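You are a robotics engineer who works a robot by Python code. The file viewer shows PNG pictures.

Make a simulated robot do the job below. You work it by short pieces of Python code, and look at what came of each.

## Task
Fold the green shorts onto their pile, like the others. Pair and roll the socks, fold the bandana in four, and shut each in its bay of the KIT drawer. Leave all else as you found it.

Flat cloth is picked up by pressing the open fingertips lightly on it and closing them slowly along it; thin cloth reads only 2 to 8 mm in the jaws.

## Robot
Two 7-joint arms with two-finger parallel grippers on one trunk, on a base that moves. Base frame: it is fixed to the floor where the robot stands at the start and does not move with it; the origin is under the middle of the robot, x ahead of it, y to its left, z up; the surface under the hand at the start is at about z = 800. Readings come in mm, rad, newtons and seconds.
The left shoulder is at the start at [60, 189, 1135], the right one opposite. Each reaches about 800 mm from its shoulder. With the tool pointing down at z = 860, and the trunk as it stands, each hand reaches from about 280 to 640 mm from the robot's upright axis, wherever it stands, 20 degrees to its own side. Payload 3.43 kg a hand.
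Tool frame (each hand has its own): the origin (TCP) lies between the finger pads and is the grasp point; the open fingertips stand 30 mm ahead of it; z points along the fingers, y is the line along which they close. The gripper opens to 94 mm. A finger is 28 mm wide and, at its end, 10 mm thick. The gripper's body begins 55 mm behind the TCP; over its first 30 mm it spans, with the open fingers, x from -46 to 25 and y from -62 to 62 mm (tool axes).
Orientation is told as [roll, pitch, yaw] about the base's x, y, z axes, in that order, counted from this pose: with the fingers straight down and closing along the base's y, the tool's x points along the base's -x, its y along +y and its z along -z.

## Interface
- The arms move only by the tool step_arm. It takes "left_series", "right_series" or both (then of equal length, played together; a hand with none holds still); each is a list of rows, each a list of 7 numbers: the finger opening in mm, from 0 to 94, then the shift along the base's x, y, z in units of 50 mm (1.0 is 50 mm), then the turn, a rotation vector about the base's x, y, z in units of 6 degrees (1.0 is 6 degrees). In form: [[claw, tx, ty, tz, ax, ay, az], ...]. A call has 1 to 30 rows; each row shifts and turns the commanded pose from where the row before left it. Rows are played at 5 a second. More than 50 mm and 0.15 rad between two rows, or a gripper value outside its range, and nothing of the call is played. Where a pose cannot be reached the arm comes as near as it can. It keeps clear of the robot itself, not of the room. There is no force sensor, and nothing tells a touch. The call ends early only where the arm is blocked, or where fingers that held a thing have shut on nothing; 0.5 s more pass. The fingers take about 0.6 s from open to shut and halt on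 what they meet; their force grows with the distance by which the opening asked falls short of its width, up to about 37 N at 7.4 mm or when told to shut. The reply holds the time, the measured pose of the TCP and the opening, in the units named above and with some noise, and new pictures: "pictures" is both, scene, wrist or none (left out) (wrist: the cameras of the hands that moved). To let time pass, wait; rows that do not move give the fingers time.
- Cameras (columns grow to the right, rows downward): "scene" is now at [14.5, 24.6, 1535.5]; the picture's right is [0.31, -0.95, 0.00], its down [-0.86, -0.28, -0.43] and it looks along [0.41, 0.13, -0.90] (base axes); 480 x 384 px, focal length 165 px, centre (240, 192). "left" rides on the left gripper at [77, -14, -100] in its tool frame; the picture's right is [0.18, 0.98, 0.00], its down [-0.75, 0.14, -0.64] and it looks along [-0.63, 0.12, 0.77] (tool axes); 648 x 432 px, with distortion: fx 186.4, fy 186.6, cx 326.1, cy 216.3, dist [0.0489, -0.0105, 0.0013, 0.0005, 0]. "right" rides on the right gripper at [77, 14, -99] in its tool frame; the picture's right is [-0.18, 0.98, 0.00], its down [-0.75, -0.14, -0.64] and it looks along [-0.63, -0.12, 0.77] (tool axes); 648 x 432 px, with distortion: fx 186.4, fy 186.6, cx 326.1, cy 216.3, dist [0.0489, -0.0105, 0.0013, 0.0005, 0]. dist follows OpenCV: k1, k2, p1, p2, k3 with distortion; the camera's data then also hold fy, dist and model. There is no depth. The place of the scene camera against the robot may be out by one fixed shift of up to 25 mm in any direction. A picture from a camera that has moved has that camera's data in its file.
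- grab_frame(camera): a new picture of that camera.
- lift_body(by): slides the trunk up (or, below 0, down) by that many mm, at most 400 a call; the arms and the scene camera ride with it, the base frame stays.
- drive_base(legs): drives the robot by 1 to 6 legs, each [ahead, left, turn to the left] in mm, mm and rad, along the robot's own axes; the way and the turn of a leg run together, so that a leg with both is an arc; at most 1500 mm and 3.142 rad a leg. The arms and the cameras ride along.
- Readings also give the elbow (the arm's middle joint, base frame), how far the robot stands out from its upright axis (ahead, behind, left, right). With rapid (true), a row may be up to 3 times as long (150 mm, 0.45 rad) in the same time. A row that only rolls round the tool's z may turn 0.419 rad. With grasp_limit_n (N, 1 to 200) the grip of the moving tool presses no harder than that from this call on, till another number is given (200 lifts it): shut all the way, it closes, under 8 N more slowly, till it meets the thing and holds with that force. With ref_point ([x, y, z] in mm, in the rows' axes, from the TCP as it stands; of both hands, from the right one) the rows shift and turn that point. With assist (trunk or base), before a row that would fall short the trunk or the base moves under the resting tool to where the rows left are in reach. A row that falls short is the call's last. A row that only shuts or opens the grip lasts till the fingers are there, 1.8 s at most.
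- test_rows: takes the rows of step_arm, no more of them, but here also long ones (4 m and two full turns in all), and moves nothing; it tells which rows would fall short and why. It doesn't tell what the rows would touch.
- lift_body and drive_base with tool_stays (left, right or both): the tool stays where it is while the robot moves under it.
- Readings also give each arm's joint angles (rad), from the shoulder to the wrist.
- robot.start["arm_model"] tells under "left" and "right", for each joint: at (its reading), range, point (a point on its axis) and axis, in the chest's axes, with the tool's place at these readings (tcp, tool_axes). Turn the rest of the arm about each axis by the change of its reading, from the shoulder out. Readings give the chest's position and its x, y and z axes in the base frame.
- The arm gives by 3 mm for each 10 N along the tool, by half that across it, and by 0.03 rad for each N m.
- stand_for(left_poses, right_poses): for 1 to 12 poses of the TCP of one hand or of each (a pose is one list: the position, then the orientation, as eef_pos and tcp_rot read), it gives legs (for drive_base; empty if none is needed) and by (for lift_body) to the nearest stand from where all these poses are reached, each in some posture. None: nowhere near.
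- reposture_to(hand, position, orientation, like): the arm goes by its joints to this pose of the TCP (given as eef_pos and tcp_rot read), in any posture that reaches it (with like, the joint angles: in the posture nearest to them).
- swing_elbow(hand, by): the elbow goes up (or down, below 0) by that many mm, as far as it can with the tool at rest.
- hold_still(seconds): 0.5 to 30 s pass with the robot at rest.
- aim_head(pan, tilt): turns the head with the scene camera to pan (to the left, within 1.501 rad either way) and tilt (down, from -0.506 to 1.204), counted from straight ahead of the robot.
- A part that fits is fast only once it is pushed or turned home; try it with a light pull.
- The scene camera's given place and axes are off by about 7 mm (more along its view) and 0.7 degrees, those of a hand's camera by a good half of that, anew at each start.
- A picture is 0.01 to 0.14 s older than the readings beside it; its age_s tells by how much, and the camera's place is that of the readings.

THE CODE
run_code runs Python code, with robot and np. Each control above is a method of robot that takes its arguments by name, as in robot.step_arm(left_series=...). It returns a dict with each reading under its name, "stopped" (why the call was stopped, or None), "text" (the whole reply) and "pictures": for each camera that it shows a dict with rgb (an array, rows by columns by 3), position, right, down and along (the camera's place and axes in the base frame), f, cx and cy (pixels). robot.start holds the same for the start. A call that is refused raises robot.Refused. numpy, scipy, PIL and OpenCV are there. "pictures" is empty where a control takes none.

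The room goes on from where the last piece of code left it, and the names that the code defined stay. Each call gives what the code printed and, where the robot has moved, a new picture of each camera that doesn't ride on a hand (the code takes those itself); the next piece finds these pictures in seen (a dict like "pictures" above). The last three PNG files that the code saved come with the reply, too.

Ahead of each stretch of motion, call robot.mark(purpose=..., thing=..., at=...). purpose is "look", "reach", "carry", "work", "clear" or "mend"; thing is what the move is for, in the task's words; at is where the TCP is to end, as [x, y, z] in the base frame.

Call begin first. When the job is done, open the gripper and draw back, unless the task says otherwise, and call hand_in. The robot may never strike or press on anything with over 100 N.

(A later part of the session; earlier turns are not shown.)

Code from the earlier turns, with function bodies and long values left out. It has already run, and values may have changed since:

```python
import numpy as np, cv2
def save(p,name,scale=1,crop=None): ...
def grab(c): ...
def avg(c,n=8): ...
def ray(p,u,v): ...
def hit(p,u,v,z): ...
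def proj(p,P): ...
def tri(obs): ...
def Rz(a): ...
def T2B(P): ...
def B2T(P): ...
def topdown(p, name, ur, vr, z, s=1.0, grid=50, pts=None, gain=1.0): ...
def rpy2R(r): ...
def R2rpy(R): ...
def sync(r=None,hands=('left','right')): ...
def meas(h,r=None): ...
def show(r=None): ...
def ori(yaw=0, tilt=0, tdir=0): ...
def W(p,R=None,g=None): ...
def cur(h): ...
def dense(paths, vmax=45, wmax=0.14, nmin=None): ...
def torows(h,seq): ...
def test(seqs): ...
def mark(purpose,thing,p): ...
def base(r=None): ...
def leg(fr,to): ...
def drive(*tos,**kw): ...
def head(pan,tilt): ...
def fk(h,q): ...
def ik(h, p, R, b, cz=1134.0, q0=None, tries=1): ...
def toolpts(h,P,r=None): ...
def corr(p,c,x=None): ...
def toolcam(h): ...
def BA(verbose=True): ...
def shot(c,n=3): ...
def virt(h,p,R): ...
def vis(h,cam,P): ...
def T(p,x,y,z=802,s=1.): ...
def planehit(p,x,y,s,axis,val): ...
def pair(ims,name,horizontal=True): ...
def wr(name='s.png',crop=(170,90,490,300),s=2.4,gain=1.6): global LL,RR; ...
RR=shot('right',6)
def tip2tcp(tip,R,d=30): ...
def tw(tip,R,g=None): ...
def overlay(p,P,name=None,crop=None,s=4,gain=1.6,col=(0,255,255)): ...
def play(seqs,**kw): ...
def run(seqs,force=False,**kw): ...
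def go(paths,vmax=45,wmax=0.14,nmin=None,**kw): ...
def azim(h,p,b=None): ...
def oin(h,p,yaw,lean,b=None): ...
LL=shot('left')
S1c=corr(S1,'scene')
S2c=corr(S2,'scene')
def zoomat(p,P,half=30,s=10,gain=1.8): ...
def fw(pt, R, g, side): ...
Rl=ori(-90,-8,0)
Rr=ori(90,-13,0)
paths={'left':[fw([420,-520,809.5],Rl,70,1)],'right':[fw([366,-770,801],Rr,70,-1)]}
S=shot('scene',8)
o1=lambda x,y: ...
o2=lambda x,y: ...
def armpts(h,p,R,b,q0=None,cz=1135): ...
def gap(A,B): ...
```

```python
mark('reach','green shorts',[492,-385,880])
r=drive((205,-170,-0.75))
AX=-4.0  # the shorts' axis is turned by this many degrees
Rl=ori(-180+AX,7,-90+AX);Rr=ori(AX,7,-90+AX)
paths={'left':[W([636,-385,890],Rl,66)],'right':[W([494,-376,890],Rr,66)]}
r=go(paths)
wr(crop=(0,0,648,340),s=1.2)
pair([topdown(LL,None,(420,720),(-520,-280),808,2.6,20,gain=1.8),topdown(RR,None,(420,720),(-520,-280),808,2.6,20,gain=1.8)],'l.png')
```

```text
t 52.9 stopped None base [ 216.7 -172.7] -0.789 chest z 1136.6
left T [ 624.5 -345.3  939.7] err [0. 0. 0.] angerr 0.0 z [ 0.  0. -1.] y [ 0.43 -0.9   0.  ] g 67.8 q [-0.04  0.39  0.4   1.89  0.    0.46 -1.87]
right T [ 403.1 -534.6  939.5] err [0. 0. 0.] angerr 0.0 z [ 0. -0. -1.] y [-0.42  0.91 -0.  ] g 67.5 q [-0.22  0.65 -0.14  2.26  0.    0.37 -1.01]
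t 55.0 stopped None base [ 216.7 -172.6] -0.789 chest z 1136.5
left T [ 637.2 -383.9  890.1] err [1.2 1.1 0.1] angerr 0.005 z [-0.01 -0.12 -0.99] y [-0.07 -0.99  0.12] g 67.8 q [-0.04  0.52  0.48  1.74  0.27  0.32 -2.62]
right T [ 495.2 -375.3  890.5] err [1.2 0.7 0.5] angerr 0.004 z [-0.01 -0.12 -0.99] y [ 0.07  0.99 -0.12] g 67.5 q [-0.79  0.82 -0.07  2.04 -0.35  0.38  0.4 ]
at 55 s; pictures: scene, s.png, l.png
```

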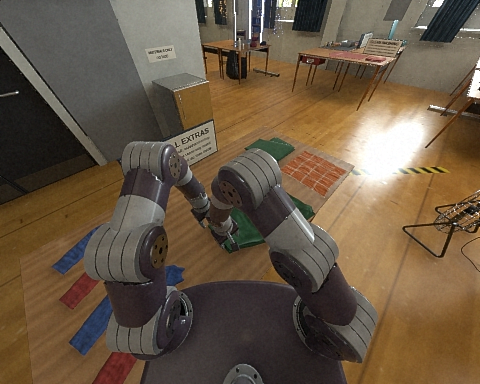

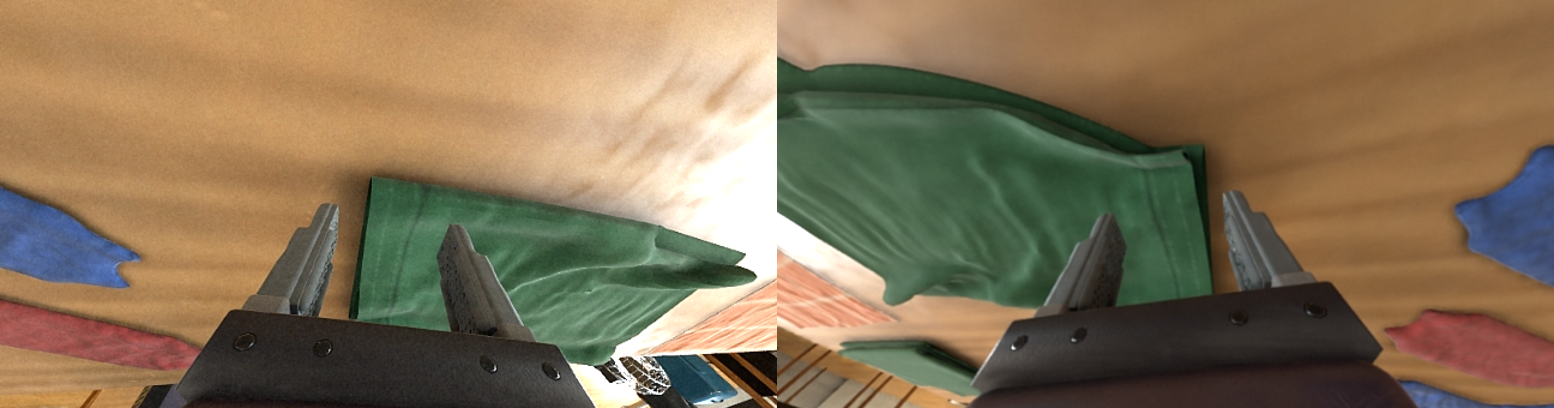

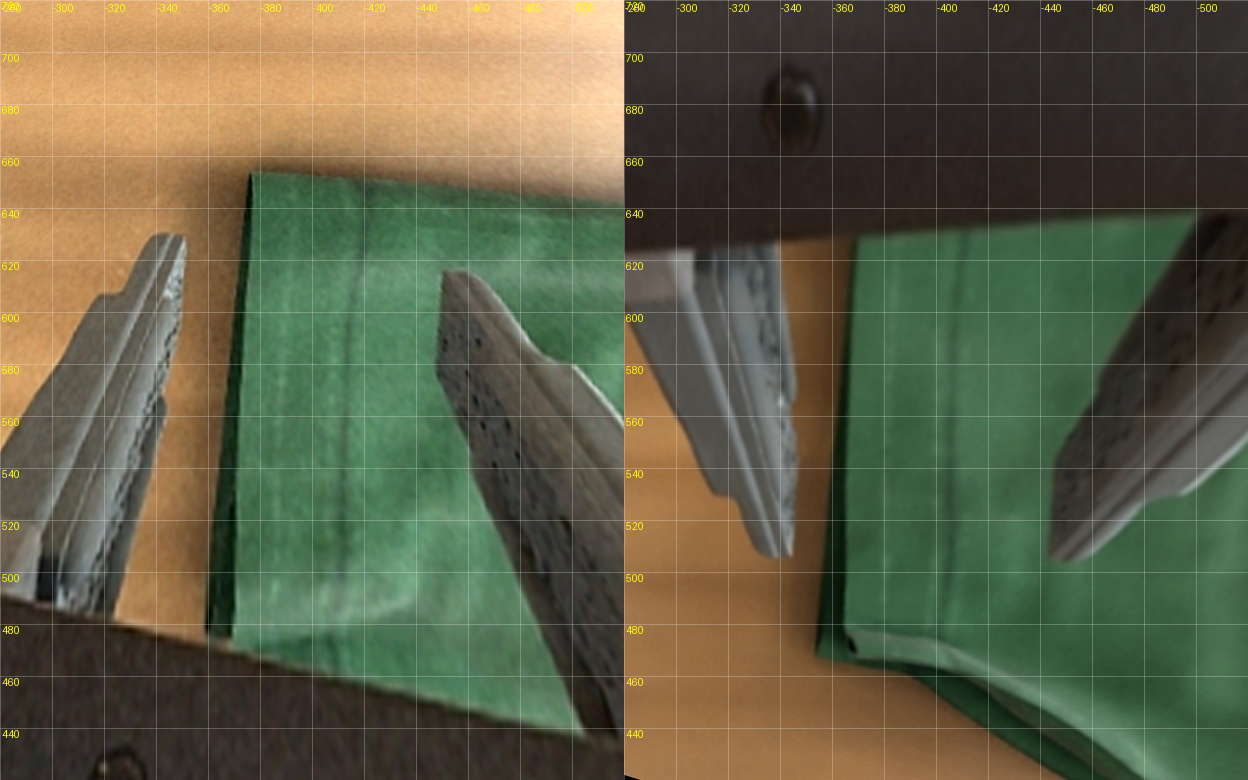

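```python
ZT={'left':801.4,'right':795.0}
def oy(h,lean): return ori((-180 if h=='left' else 0)+AX,lean,-90+AX)
SIDE={'left':-1,'right':1}   # which finger is the outer (+v) one
P0={'left':np.array([635,-365.]),'right':np.array([494,-349.])};G0={'left':60,'right':64}
d=np.array([np.sin(np.radians(AX)),-np.cos(np.radians(AX))])
mark('reach','green shorts',[492,-381,828])
r=go({h:[fw([*P0[h],ZT[h]+14],oy(h,5.5),G0[h],SIDE[h]),fw([*P0[h],ZT[h]-1],oy(h,5.5),G0[h],SIDE[h])] for h in P0},vmax=[25,6])
wr('s2.png')
mark('work','green shorts',[491,-400,826])
paths={h:[fw([*(P0[h]+d*(G0[h]-w)*0.8),ZT[h]-1],oy(h,l),w,SIDE[h]) for w,l in ((45,7.5),(30,11))] for h in P0}
r=go(paths,nmin=[3,3])
wr()
```

```text
t 56.2 stopped None base [ 216.7 -172.6] -0.789 chest z 1136.9
left T [ 634.3 -391.   835.5] err [1.2 0.9 2.4] angerr 0.007 z [-0.01 -0.1  -0.99] y [-0.07 -0.99  0.1 ] g 59.7 q [-0.07  0.67  0.52  1.63  0.29  0.25 -2.64]
right T [ 492.4 -377.6  829.9] err [0.5 0.3 3. ] angerr 0.004 z [-0.01 -0.09 -1.  ] y [ 0.07  0.99 -0.09] g 64.3 q [-0.77  0.96 -0.    1.97 -0.4   0.24  0.44]
t 57.7 stopped None base [ 216.7 -172.5] -0.789 chest z 1136.6
left T [ 633.7 -393.5  835.8] err [1.  4.4 3.1] angerr 0.006 z [-0.01 -0.19 -0.98] y [-0.07 -0.98  0.19] g 29.2 q [-0.04  0.57  0.7   1.54  0.62  0.23 -2.97]
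right T [ 491.4 -381.2  830.4] err [-0.1  4.   4.1] angerr 0.009 z [-0.02 -0.18 -0.98] y [ 0.07  0.98 -0.18] g 29.4 q [-0.8   0.95  0.04  1.93 -0.66  0.3   0.72]
at 58 s; pictures: scene, s2.png, s.png
```

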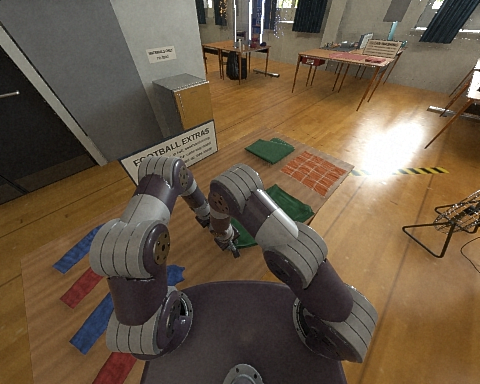

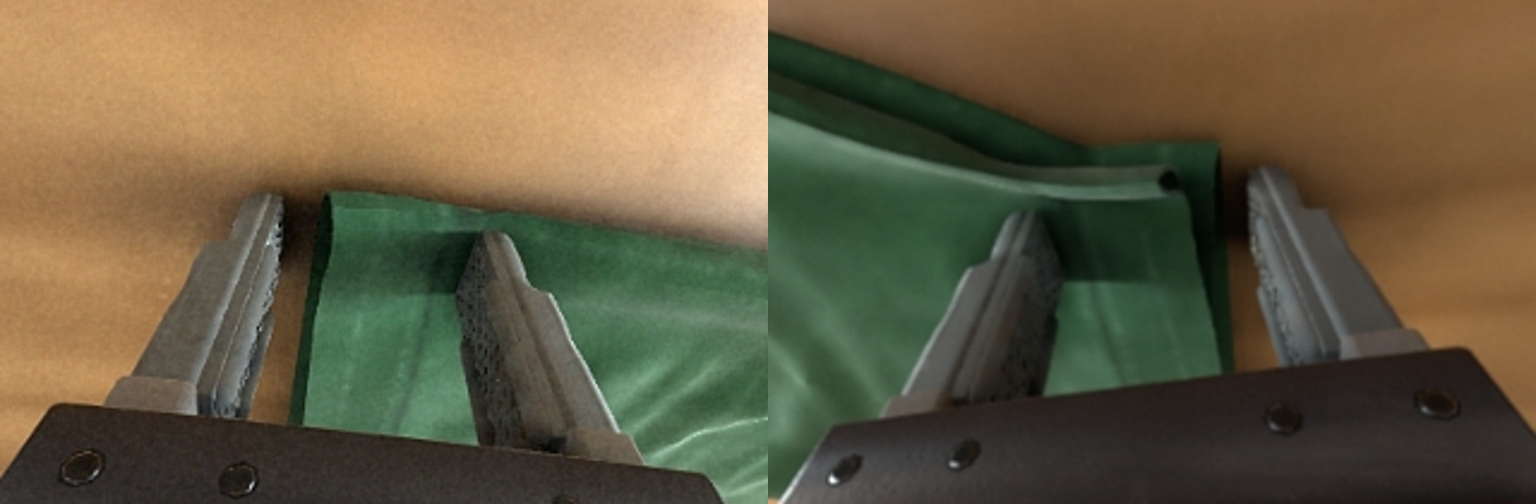

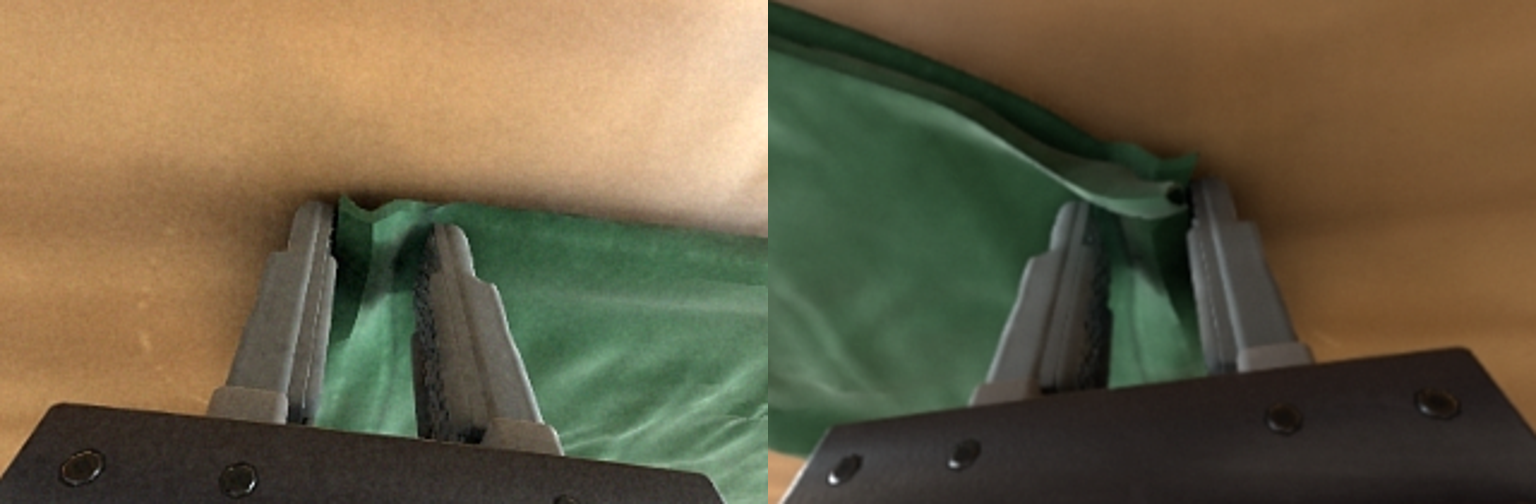

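```python
paths={h:[fw([*(P0[h]+d*((G0[h]-30)*0.8+k)),ZT[h]+z],oy(h,l),w,SIDE[h]) for w,l,k,z in ((15,10,9,0.5),(0,9,16,2),(0,9,16,2))] for h in P0}
r=go(paths,nmin=[3,2,2])
TIP={h:cur(h)[0]+30*cur(h)[1][:,2] for h in P0};print(TIP)
d3=np.r_[d,0]
mark('work','green shorts',TIP['right']+d3*45+[0,0,110])
r=go({h:[tw(TIP[h]+d3*45+[0,0,80],oy(h,6))] for h in P0},vmax=22)
wr(crop=(100,40,560,320),s=1.7)
```

```text
t 59.3 stopped None base [ 216.7 -172.6] -0.789 chest z 1136.6
left T [ 633.2 -398.9  836.5] err [0.7 1.3 3.5] angerr 0.005 z [-0.01 -0.16 -0.99] y [-0.07 -0.98  0.16] g 6.2 q [-0.06  0.58  0.7   1.52  0.47  0.26 -2.81]
right T [ 492.7 -386.8  831.2] err [1.4 0.6 4.6] angerr 0.009 z [-0.01 -0.16 -0.99] y [ 0.07  0.98 -0.16] g 11.9 q [-0.78  0.95  0.02  1.96 -0.64  0.28  0.69]
{'left': array([ 632.20974105, -404.90256201,  803.4       ]), 'right': array([ 490.98652033, -392.09476697,  797.        ])}
t 60.8 stopped None base [ 216.7 -172.6] -0.789 chest z 1136.6
left T [ 630.  -446.6  913.2] err [ 0.7  0.1 -0. ] angerr 0.005 z [-0.01 -0.1  -0.99] y [-0.07 -0.99  0.1 ] g 5.7 q [-0.16  0.56  0.46  1.54  0.14  0.51 -2.37]
right T [ 488.7 -434.1  907.3] err [ 0.7 -0.3  0.5] angerr 0.004 z [-0.01 -0.11 -0.99] y [ 0.07  0.99 -0.11] g 11.3 q [-0.63  0.77 -0.08  2.06 -0.29  0.39  0.18]
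at 61 s; pictures: scene, s.png
```

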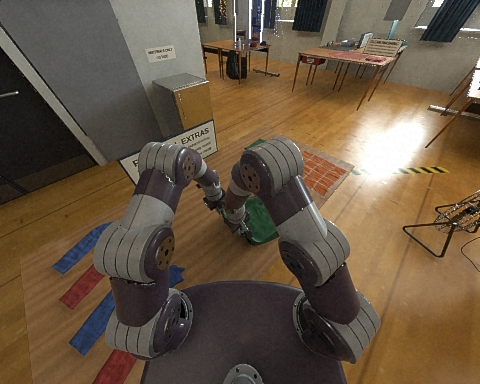

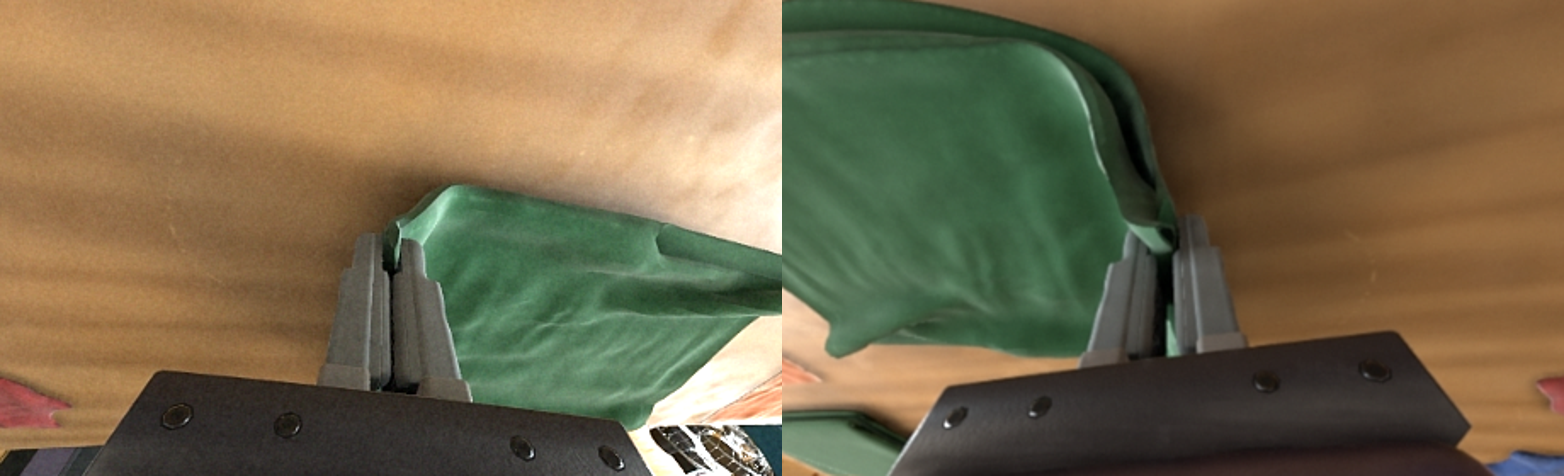

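```python
for l in (10,15,20,25):
    paths={h:[tw(TIP[h]+d3*120+[0,0,160],oy(h,(6+l)/2)),tw(TIP[h]+d3*205+[0,0,205],oy(h,l))] for h in P0}
    t=test(dense(paths,28));print(l,t)
    if t.startswith('every'): break
else: raise RuntimeError
mark('work','green shorts',paths['right'][-1][0])
r=go(paths,vmax=28)
b=base();bb=(b[0]-30,b[1]-280,b[2]+0.05)
for h in P0:
    print(h,[(round(e,1),q.round(2)) for e,q in [ik(h,*cur(h)[:2],bb),ik(h,*tw(TIP[h]+d3*430+[0,0,25],oy(h,0))[:2],bb)]])
wr(crop=(0,0,648,340),s=1.2)
```

```text
10 left hand would fall short: row 8 (row 8: joint 6 at its end (1 is at the shoulder); short by 21.0 mm and 0.0 rad; the last pose is in reach with the trunk moved by 50.0 mm; with assist the robot looks for a place from which the rows are in reach)
15 every row is in reach
t 63.3 stopped None base [ 216.7 -172.6] -0.789 chest z 1136.4
left T [ 617.9 -602.4 1037.2] err [-0.5 -0.7 -0.2] angerr 0.005 z [-0.02 -0.25 -0.97] y [-0.07 -0.96  0.26] g 5.9 q [-0.32  0.76  0.17  1.08  0.17  0.92 -2.19]
right T [ 477.7 -591.  1031.3] err [ 0.5 -2.1  0.3] angerr 0.003 z [-0.02 -0.26 -0.97] y [ 0.06  0.96 -0.26] g 11.3 q [-0.32  0.61 -0.19  1.94 -0.38  0.71 -0.13]
left [(np.float64(0.0), array([ 0.1 ,  0.08,  0.46,  1.87,  0.38,  0.63, -2.87])), (np.float64(0.0), array([-0.36,  1.14,  0.19,  0.91,  0.  ,  0.9 , -2.11]))]
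right [(np.float64(0.0), array([-0.99,  0.58, -0.18,  1.99, -0.33,  0.87,  0.54])), (np.float64(0.0), array([-0.25,  0.95, -0.04,  1.86, -0.  ,  0.37, -0.41]))]
at 64 s; pictures: scene, s.png
```

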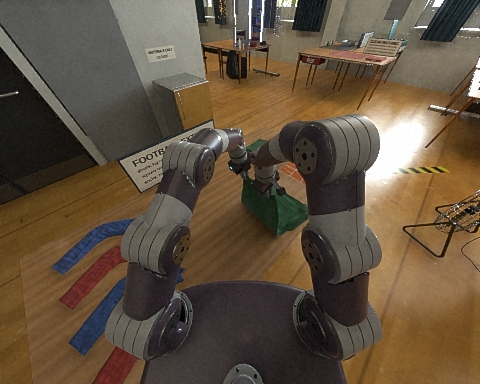

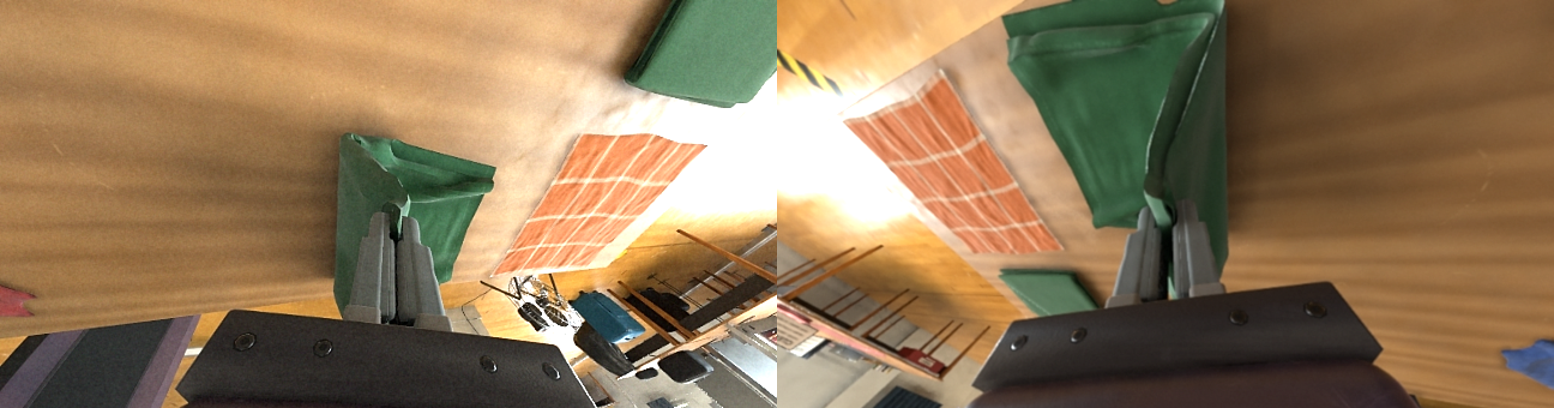

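```python
r=drive((190,-455,-0.77),tool_stays='both')
paths={h:[tw(TIP[h]+d3*310+[0,0,150],oy(h,8)),tw(TIP[h]+d3*405+[0,0,50],oy(h,0))] for h in P0}
mark('work','green shorts',paths['right'][-1][0])
r=go(paths,vmax=28)
wr(crop=(0,0,648,340),s=1.2)
pair([topdown(LL,None,(280,720),(-940,-560),810,1.8,20,gain=1.8),topdown(RR,None,(280,720),(-940,-560),810,1.8,20,gain=1.8)],'l.png')
```

```text
t 70.5 stopped None base [ 189.  -454.9] -0.763 chest z 1136.5
left T [ 624.7 -598.  1036.2] err [0. 0. 0.] angerr 0.0 z [-0.02 -0.26 -0.97] y [-0.06 -0.96  0.26] g 5.9 q [ 0.16  0.03  0.5   1.89  0.39  0.63 -2.9 ]
right T [ 483.4 -587.  1031. ] err [0. 0. 0.] angerr 0.0 z [-0.01 -0.26 -0.97] y [ 0.06  0.96 -0.26] g 11.3 q [-1.02  0.57 -0.14  1.95 -0.33  0.87  0.55]
t 73.9 stopped None base [ 188.9 -454.7] -0.763 chest z 1136.5
left T [ 602.6 -808.8  883.7] err [-1.4  0.1  0.3] angerr 0.002 z [-0.  0. -1.] y [-0.07 -1.    0.  ] g 5.9 q [-0.32  0.92  0.31  1.12  0.    0.79 -2.13]
right T [ 460.8 -796.5  876.9] err [-1.9 -0.4 -0.1] angerr 0.003 z [ 0. -0. -1.] y [ 0.07  1.   -0.  ] g 11.3 q [-0.34  0.83  0.02  1.91  0.    0.37 -0.35]
at 74 s; pictures: scene, s.png, l.png
```

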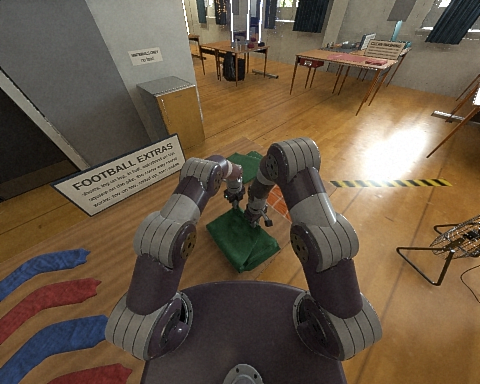

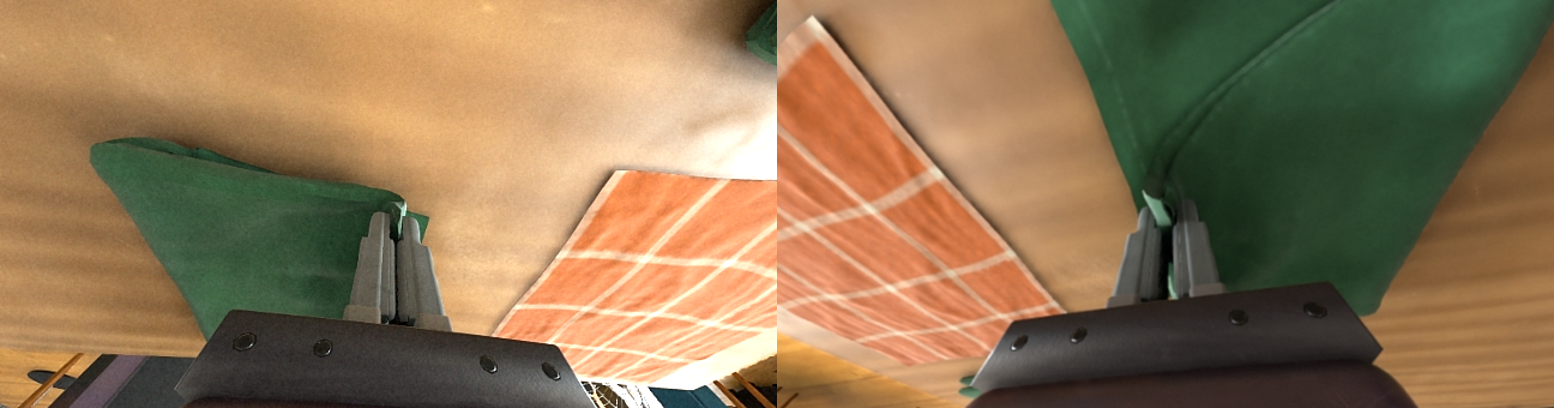

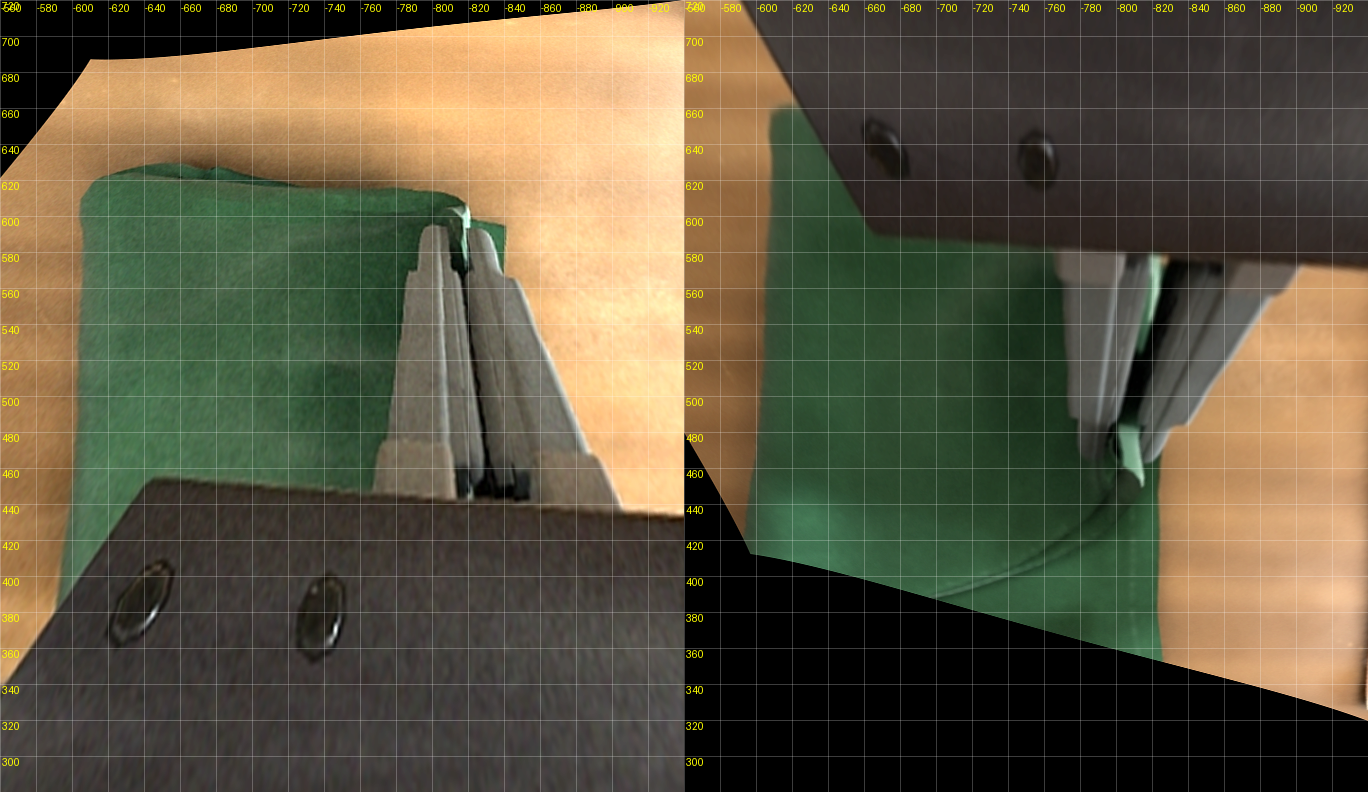

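```python
paths={h:[tw(TIP[h]+d3*432+[0,0,26],oy(h,0)),tw(TIP[h]+d3*446+[0,0,14],oy(h,2)),tw(TIP[h]+d3*458+[0,0,17],oy(h,5),36)] for h in P0}
mark('work','green shorts',paths['right'][-1][0])
r=go(paths,vmax=16,nmin=[2,2,3])
wr(crop=(100,40,560,320),s=1.7)
S=shot('scene');topdown(S,'s3.png',(250,800),(-1000,-500),810,1.8,50,gain=1.6)
```

```text
t 77.1 stopped None base [ 189.  -454.8] -0.763 chest z 1136.5
left T [ 599.4 -859.6  850.8] err [-1.  -0.5  0.5] angerr 0.003 z [-0.01 -0.08 -1.  ] y [-0.07 -0.99  0.08] g 36.2 q [-0.35  1.11  0.25  0.92  0.06  0.79 -2.14]
right T [ 457.8 -846.6  844.1] err [-1.5 -0.2  0.2] angerr 0.003 z [-0.   -0.09 -1.  ] y [ 0.07  0.99 -0.09] g 36.5 q [-0.27  0.93  0.05  1.82 -0.25  0.32 -0.19]
at 77 s; pictures: scene, s.png, s3.png
```

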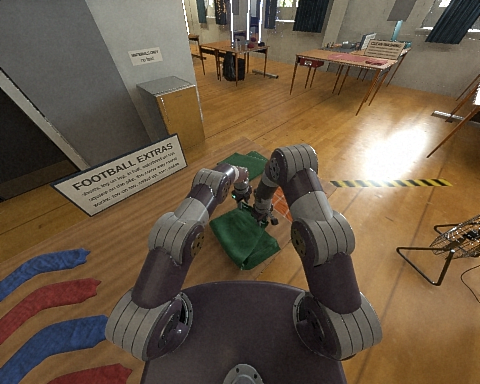

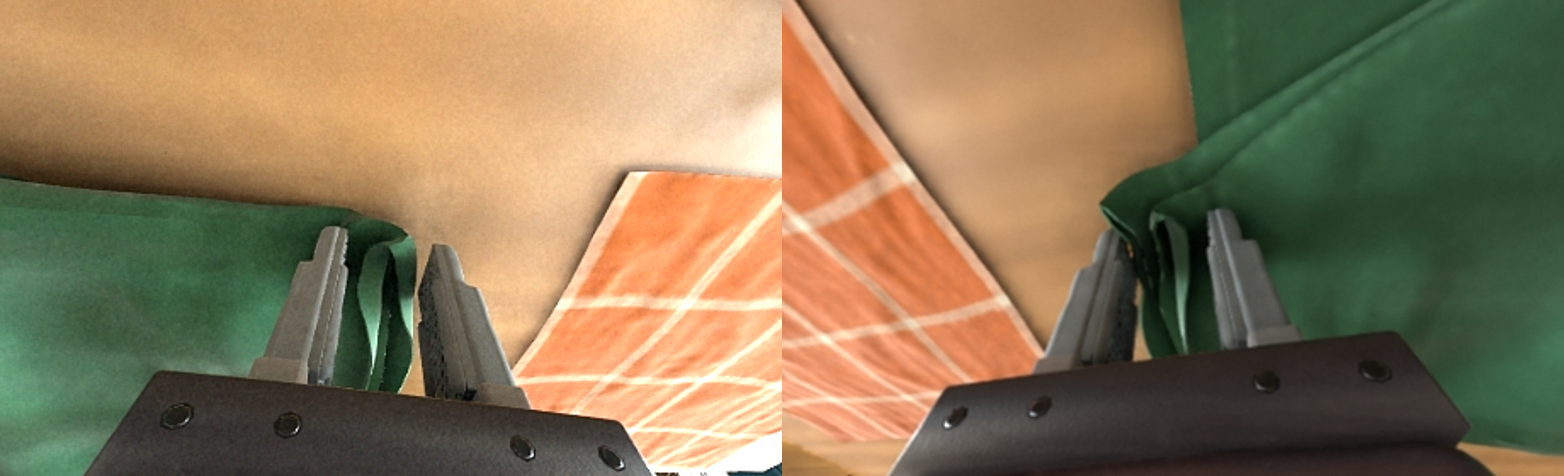

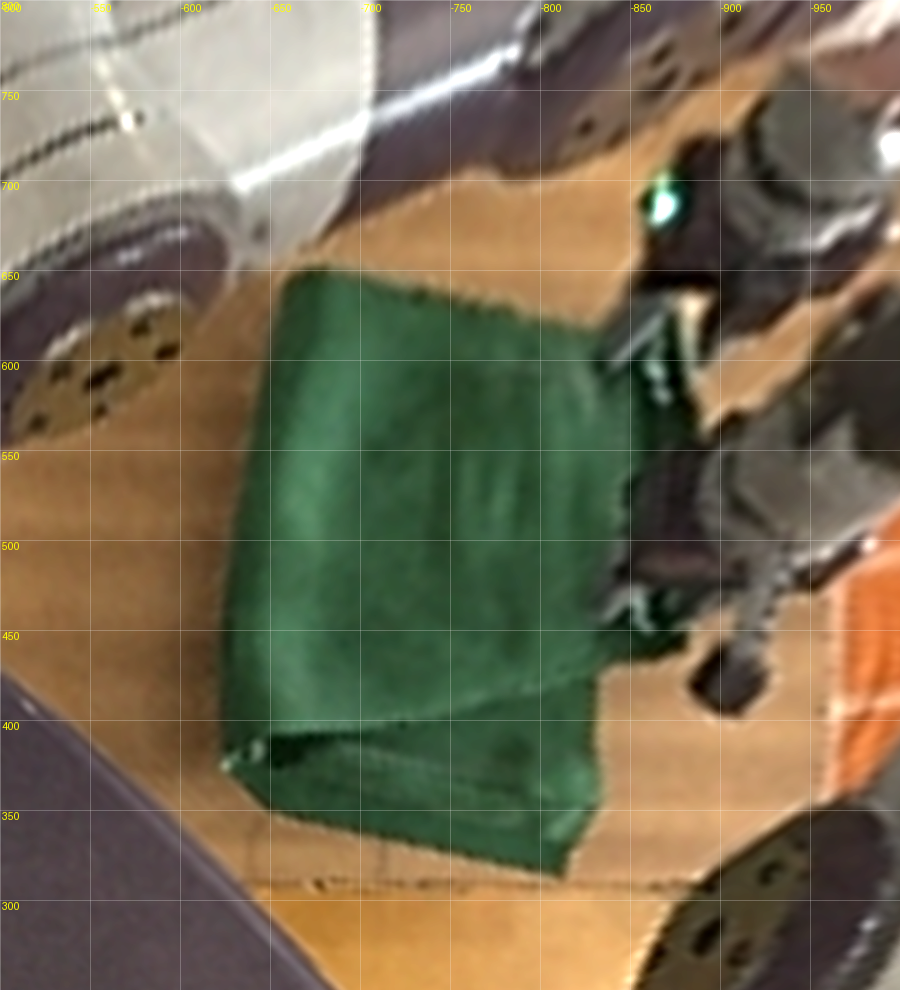

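```python
paths={h:[tw(TIP[h]+d3*492+[0,0,21],oy(h,11),40),tw(TIP[h]+d3*490+[0,0,60],oy(h,12),50),tw(TIP[h]+d3*400+[-20 if h=='right' else 10,0,130],oy(h,6),70)] for h in P0}
mark('clear','green shorts',paths['right'][-1][0])
r=go(paths,vmax=[12,30,40])
wr(crop=(0,0,648,340),s=1.2)
S=shot('scene',8);topdown(S,'s3.png',(250,800),(-1000,-500),810,1.8,50,gain=1.6)
pair([topdown(LL,None,(280,720),(-940,-560),812,1.8,20,gain=1.8),topdown(RR,None,(280,720),(-940,-560),812,1.8,20,gain=1.8)],'l.png')
```

```text
t 79.9 stopped None base [ 188.9 -454.7] -0.763 chest z 1136.5
left T [ 613.2 -801.   964.2] err [-1.3 -0.2  1. ] angerr 0.003 z [-0.01 -0.1  -0.99] y [-0.07 -0.99  0.1 ] g 70.2 q [-0.27  0.68  0.33  1.25  0.08  0.79 -2.23]
right T [ 441.3 -787.6  957.5] err [-2.   0.4  0.7] angerr 0.002 z [-0.01 -0.1  -0.99] y [ 0.07  0.99 -0.1 ] g 70.5 q [-0.4   0.56  0.03  2.05 -0.22  0.48 -0.11]
at 80 s; pictures: scene, s.png, s3.png, l.png
```

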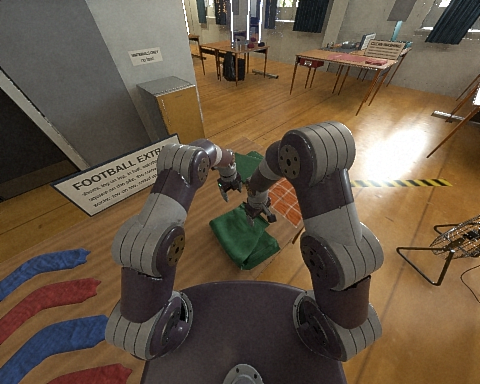

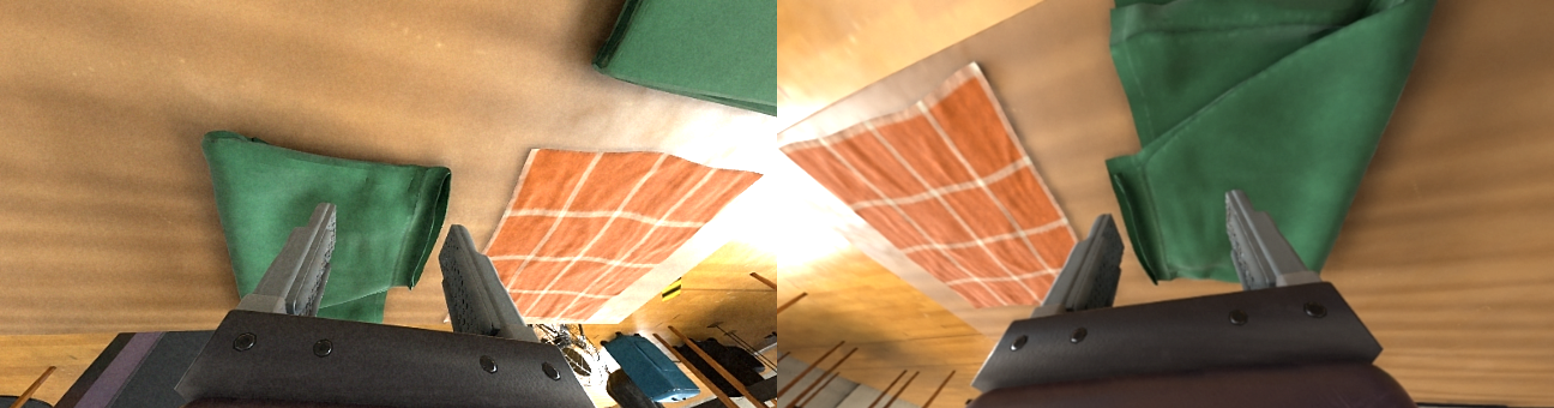

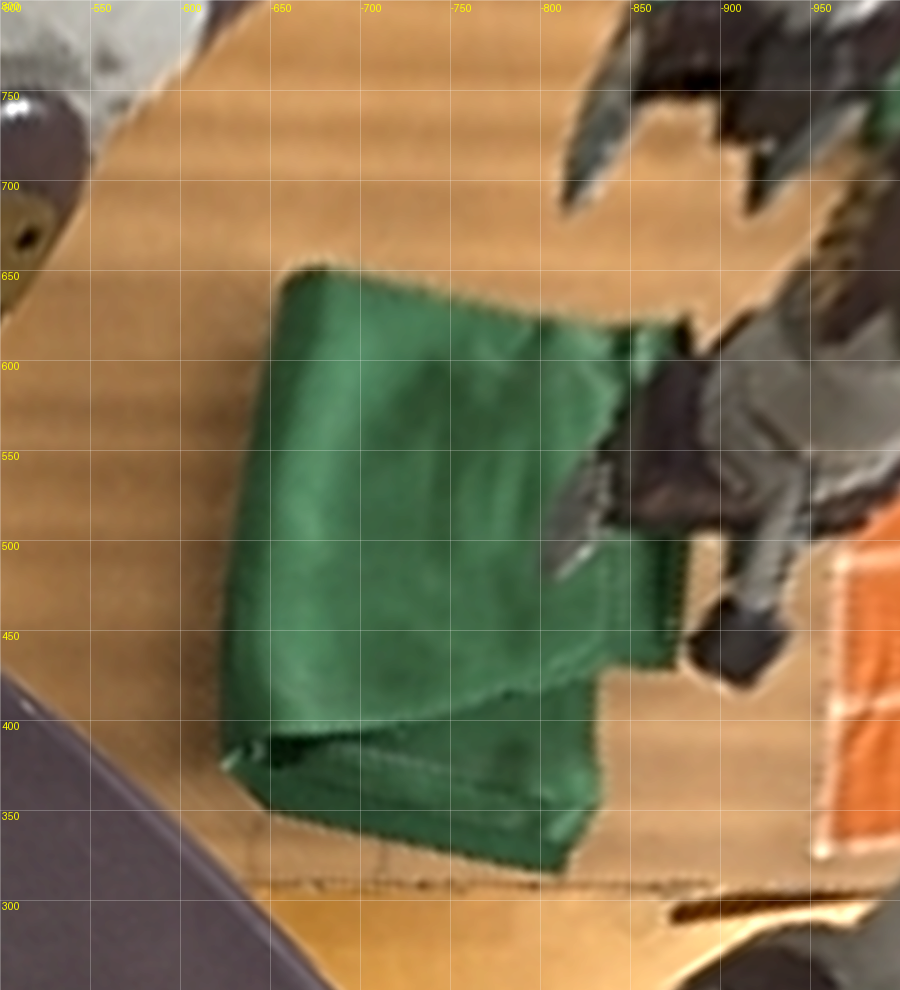

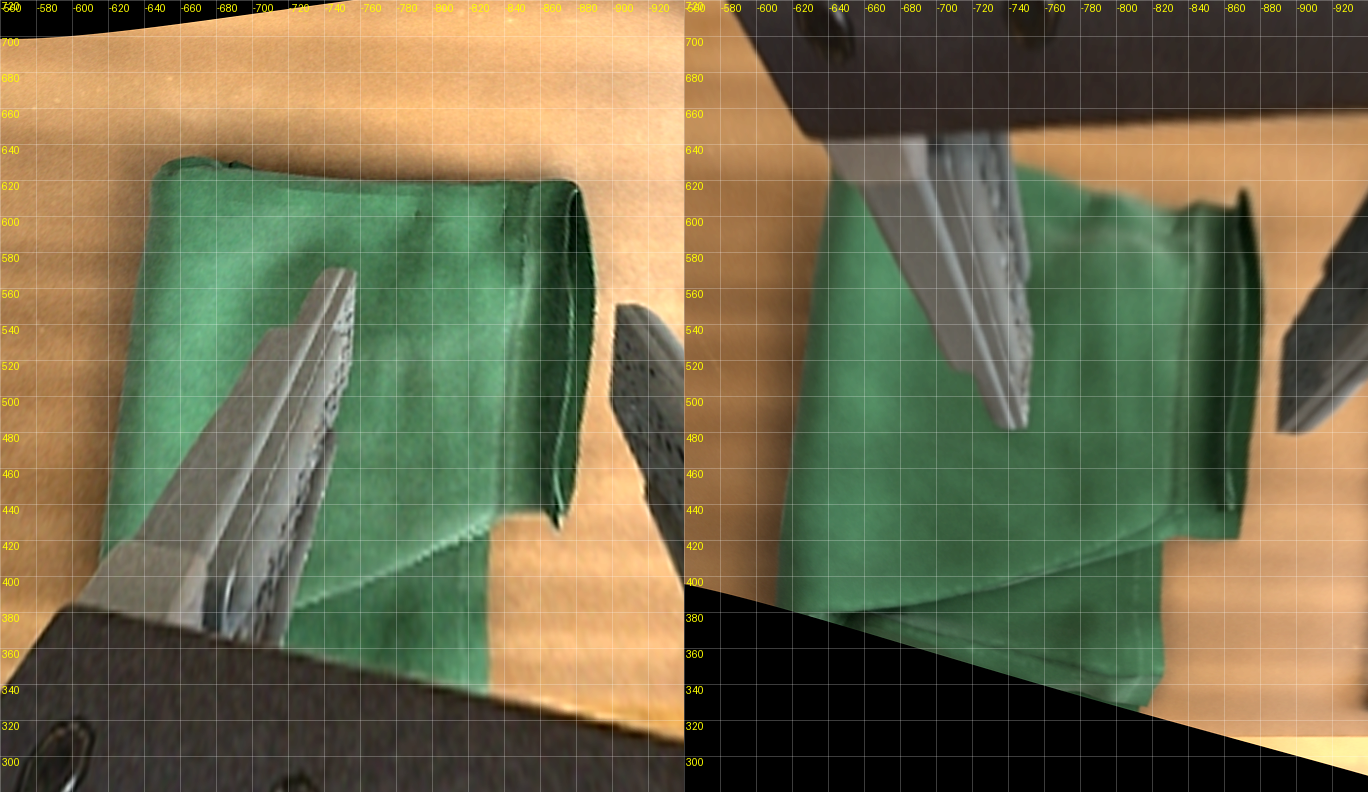

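```python
mark('reach','green shorts',[405,-630,890])
r=drive((150,-350,-0.8))
AX=-7.0;d=np.array([np.sin(np.radians(AX)),-np.cos(np.radians(AX))]);d3=np.r_[d,0]
P0={'left':np.array([600,-632.]),'right':np.array([408,-604.])};G0={'left':66,'right':66}
r=go({h:[fw([*P0[h],ZT[h]+60],oy(h,10),G0[h],SIDE[h])] for h in P0})
wr(crop=(0,0,648,340),s=1.2)
pair([topdown(LL,None,(460,700),(-780,-560),815,3,20,gain=1.8),topdown(RR,None,(300,540),(-780,-560),810,3,20,gain=1.8)],'l.png')
```

```text
t 81.8 stopped None base [ 152.8 -351.3] -0.804 chest z 1136.7
left T [ 561.7 -714.   964.1] err [0. 0. 0.] angerr 0.0 z [-0.01 -0.1  -0.99] y [-0.11 -0.99  0.1 ] g 70.2 q [-0.26  0.69  0.33  1.25  0.08  0.8  -2.23]
right T [ 390.5 -693.9  957.6] err [0. 0. 0.] angerr 0.0 z [-0.01 -0.1  -0.99] y [ 0.11  0.99 -0.1 ] g 70.5 q [-0.4   0.56  0.03  2.04 -0.22  0.48 -0.11]
t 83.5 stopped None base [ 152.8 -351.3] -0.804 chest z 1136.3
left T [ 596.5 -659.8  896.6] err [-0.2 -0.7 -0.1] angerr 0.004 z [-0.02 -0.17 -0.98] y [-0.12 -0.98  0.17] g 67.2 q [-0.12  0.67  0.47  1.36  0.24  0.52 -2.53]
right T [ 404.9 -631.6  889.8] err [ 0.3 -0.5 -0.5] angerr 0.002 z [-0.02 -0.17 -0.98] y [ 0.12  0.98 -0.17] g 67.5 q [-0.61  0.68  0.17  1.99 -0.56  0.34  0.46]
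at 84 s; pictures: scene, s.png, l.png
```

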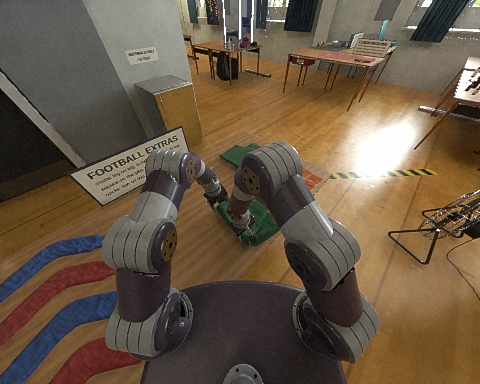

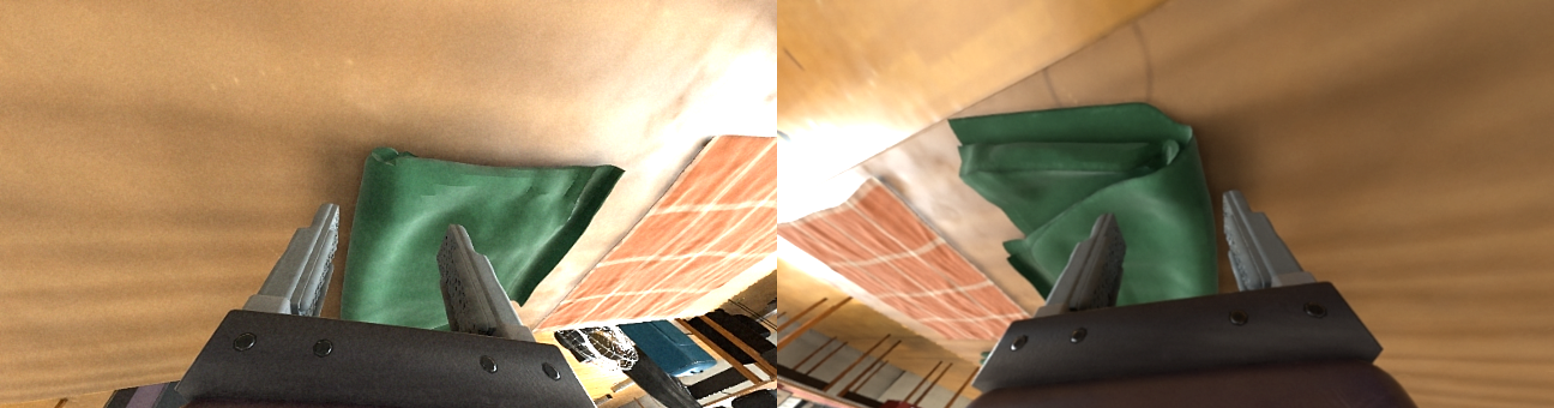

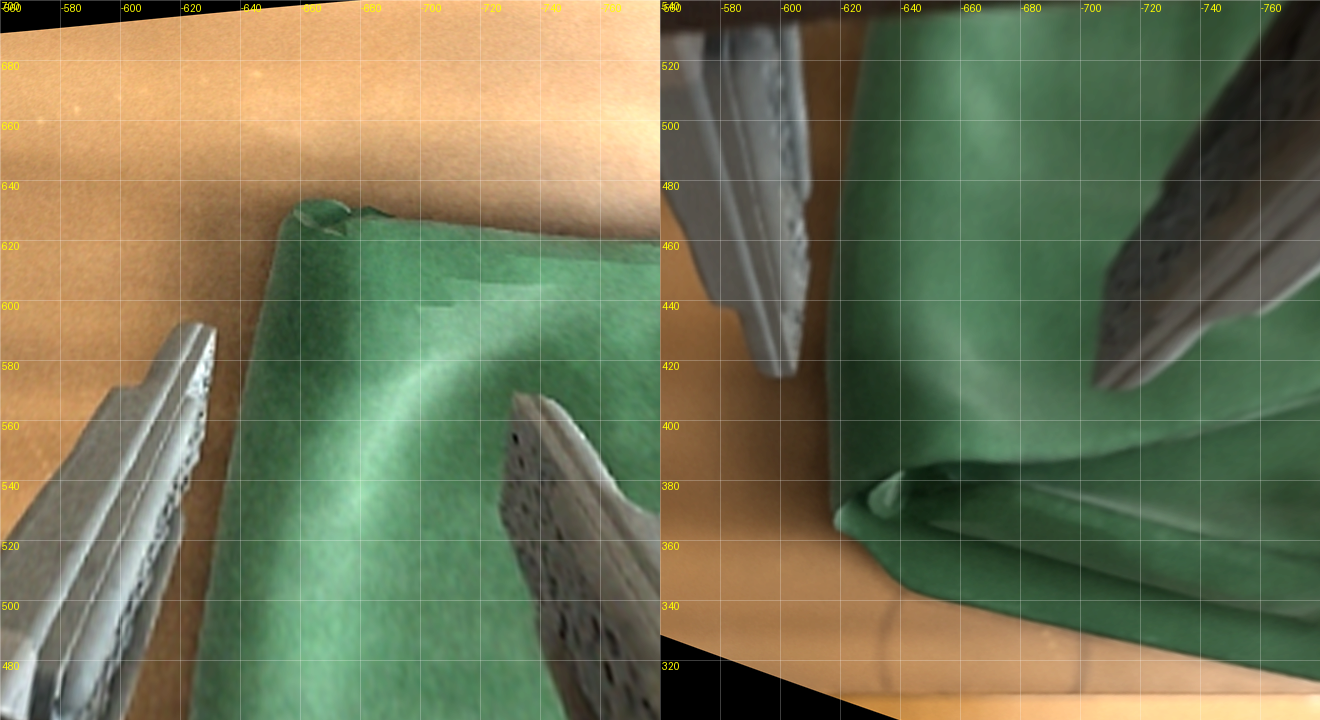

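```python
P0={'left':np.array([602,-642.]),'right':np.array([406,-609.])}
mark('reach','green shorts',[403,-638,832])
r=go({h:[fw([*P0[h],ZT[h]+22],oy(h,10),G0[h],SIDE[h]),fw([*P0[h],ZT[h]],oy(h,10),G0[h],SIDE[h])] for h in P0},vmax=[25,8])
mark('work','green shorts',[401,-655,832])
paths={h:[fw([*(P0[h]+d*(G0[h]-w)*0.8),ZT[h]+z],oy(h,l),w,SIDE[h]) for w,l,z in ((48,12,0.5),(30,14,3))] for h in P0}
r=go(paths,nmin=[3,3])
wr()
```

```text
t 84.8 stopped None base [ 152.8 -351.4] -0.804 chest z 1137.0
left T [ 598.5 -669.6  839.1] err [-0.1 -0.5  2.4] angerr 0.007 z [-0.02 -0.17 -0.98] y [-0.12 -0.98  0.17] g 67.2 q [-0.13  0.83  0.49  1.24  0.26  0.46 -2.56]
right T [ 403.2 -636.6  833.7] err [ 0.5 -0.6  3.4] angerr 0.005 z [-0.02 -0.17 -0.99] y [ 0.12  0.98 -0.17] g 67.0 q [-0.6   0.78  0.3   1.86 -0.78  0.25  0.67]
t 86.7 stopped None base [ 152.8 -351.4] -0.804 chest z 1136.3
left T [ 598.  -677.6  837.7] err [0.4 0.2 0.6] angerr 0.002 z [-0.03 -0.24 -0.97] y [-0.12 -0.96  0.24] g 29.4 q [-0.12  0.82  0.53  1.23  0.42  0.42 -2.71]
right T [ 402.1 -644.4  831.7] err [0.5 0.4 1. ] angerr 0.001 z [-0.03 -0.24 -0.97] y [ 0.12  0.96 -0.24] g 29.2 q [-0.61  0.75  0.38  1.8  -0.92  0.3   0.83]
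at 87 s; pictures: scene, s.png
```

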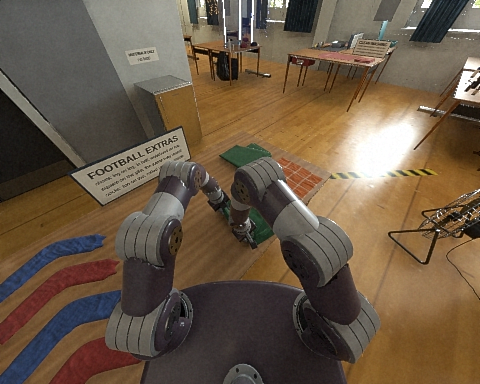

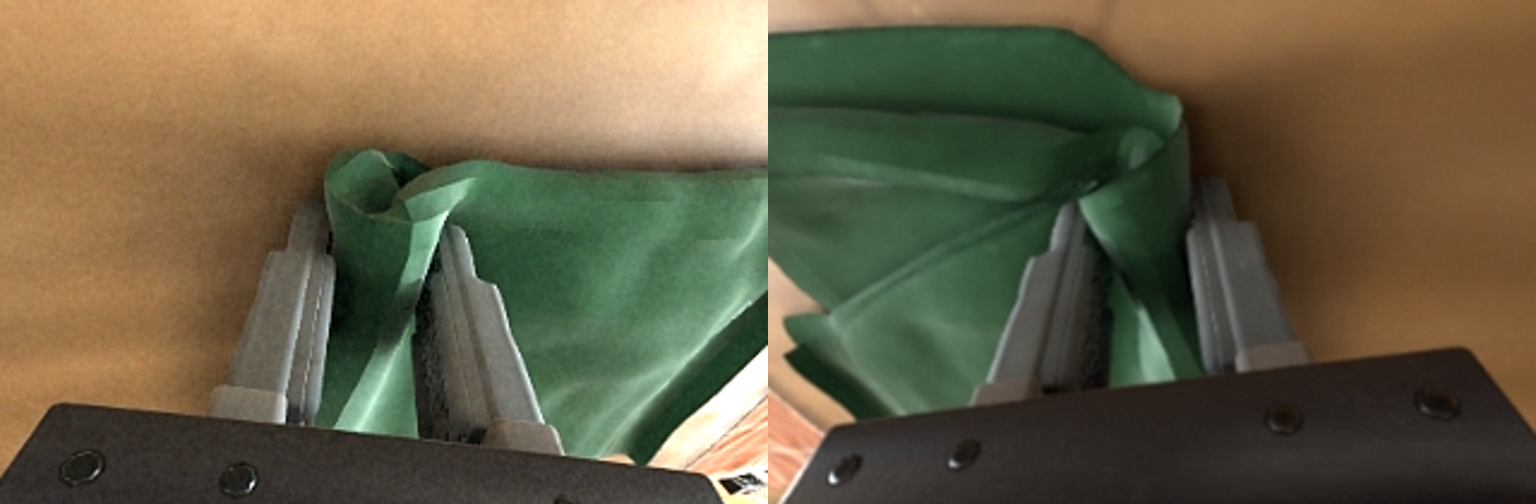

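```python
paths={h:[fw([*(P0[h]+d*((G0[h]-30)*0.8+k)),ZT[h]+z],oy(h,l),w,SIDE[h]) for w,l,k,z in ((15,14,7,4),(0,14,14,6),(0,14,14,6))] for h in P0}
r=go(paths,nmin=[3,2,2])
TIP={h:cur(h)[0]+30*cur(h)[1][:,2] for h in P0};R_0={h:cur(h)[1] for h in P0}
c0=(TIP['left']+TIP['right'])/2;dv=TIP['left']-TIP['right'];phi0=np.arctan2(dv[1],dv[0]);print(TIP,np.degrees(phi0),np.linalg.norm(dv))
b=base();c1=np.r_[np.array(b[:2])+Rz(b[2])[:2,:2]@[470,-90],c0[2]+290];dphi=b[2]+np.pi/2-phi0
def pairpose(c,ang,lean):
    return {h:tw(c+Rz(ang)@(TIP[h]-c0),Rz(ang)@oy(h,lean)) for h in P0}
ws=[pairpose(c0+d3*45+[0,0,90],0,12),pairpose(c0+d3*70+[-10,0,190],dphi*0.2,12),pairpose(c0*.35+c1*.65+[0,0,75]+d3*15,dphi*0.6,14),pairpose(c1,dphi,18)]
paths={h:[w[h] for w in ws] for h in P0}
print(test(dense(paths,30,0.12)))
mark('carry','green shorts',paths['right'][-1][0])
r=go({h:paths[h][:1] for h in P0},vmax=25)
wr(crop=(60,20,600,340),s=1.45)
```

```text
t 94.3 stopped None base [ 152.8 -351.3] -0.804 chest z 1136.6
left T [ 598.1 -677.8  839.2] err [ 0.5 -0.5  2.7] angerr 0.008 z [-0.03 -0.25 -0.97] y [-0.12 -0.96  0.25] g 11.1 q [-0.12  0.82  0.53  1.23  0.43  0.42 -2.72]
right T [ 403.2 -644.5  834. ] err [ 1.5 -0.2  3.9] angerr 0.007 z [-0.03 -0.25 -0.97] y [ 0.12  0.96 -0.25] g 12.2 q [-0.62  0.74  0.38  1.8  -0.93  0.31  0.83]
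{'left': array([ 596.7839921 , -684.48097529,  807.4       ]), 'right': array([ 400.7839921 , -651.48097529,  801.        ])} -9.557104221670667 198.86166045771617
every row is in reach
t 96.1 stopped None base [ 152.8 -351.3] -0.804 chest z 1136.6
left T [ 591.6 -723.7  926.3] err [-0.4 -0.7 -0.4] angerr 0.005 z [-0.02 -0.21 -0.98] y [-0.12 -0.97  0.21] g 10.5 q [-0.19  0.77  0.37  1.18  0.22  0.67 -2.42]
right T [ 396.3 -690.9  920.7] err [ 0.3 -1.   0.4] angerr 0.004 z [-0.02 -0.2  -0.98] y [ 0.12  0.97 -0.2 ] g 10.8 q [-0.47  0.61  0.15  1.98 -0.53  0.4   0.28]
at 96 s; pictures: scene, s.png
```

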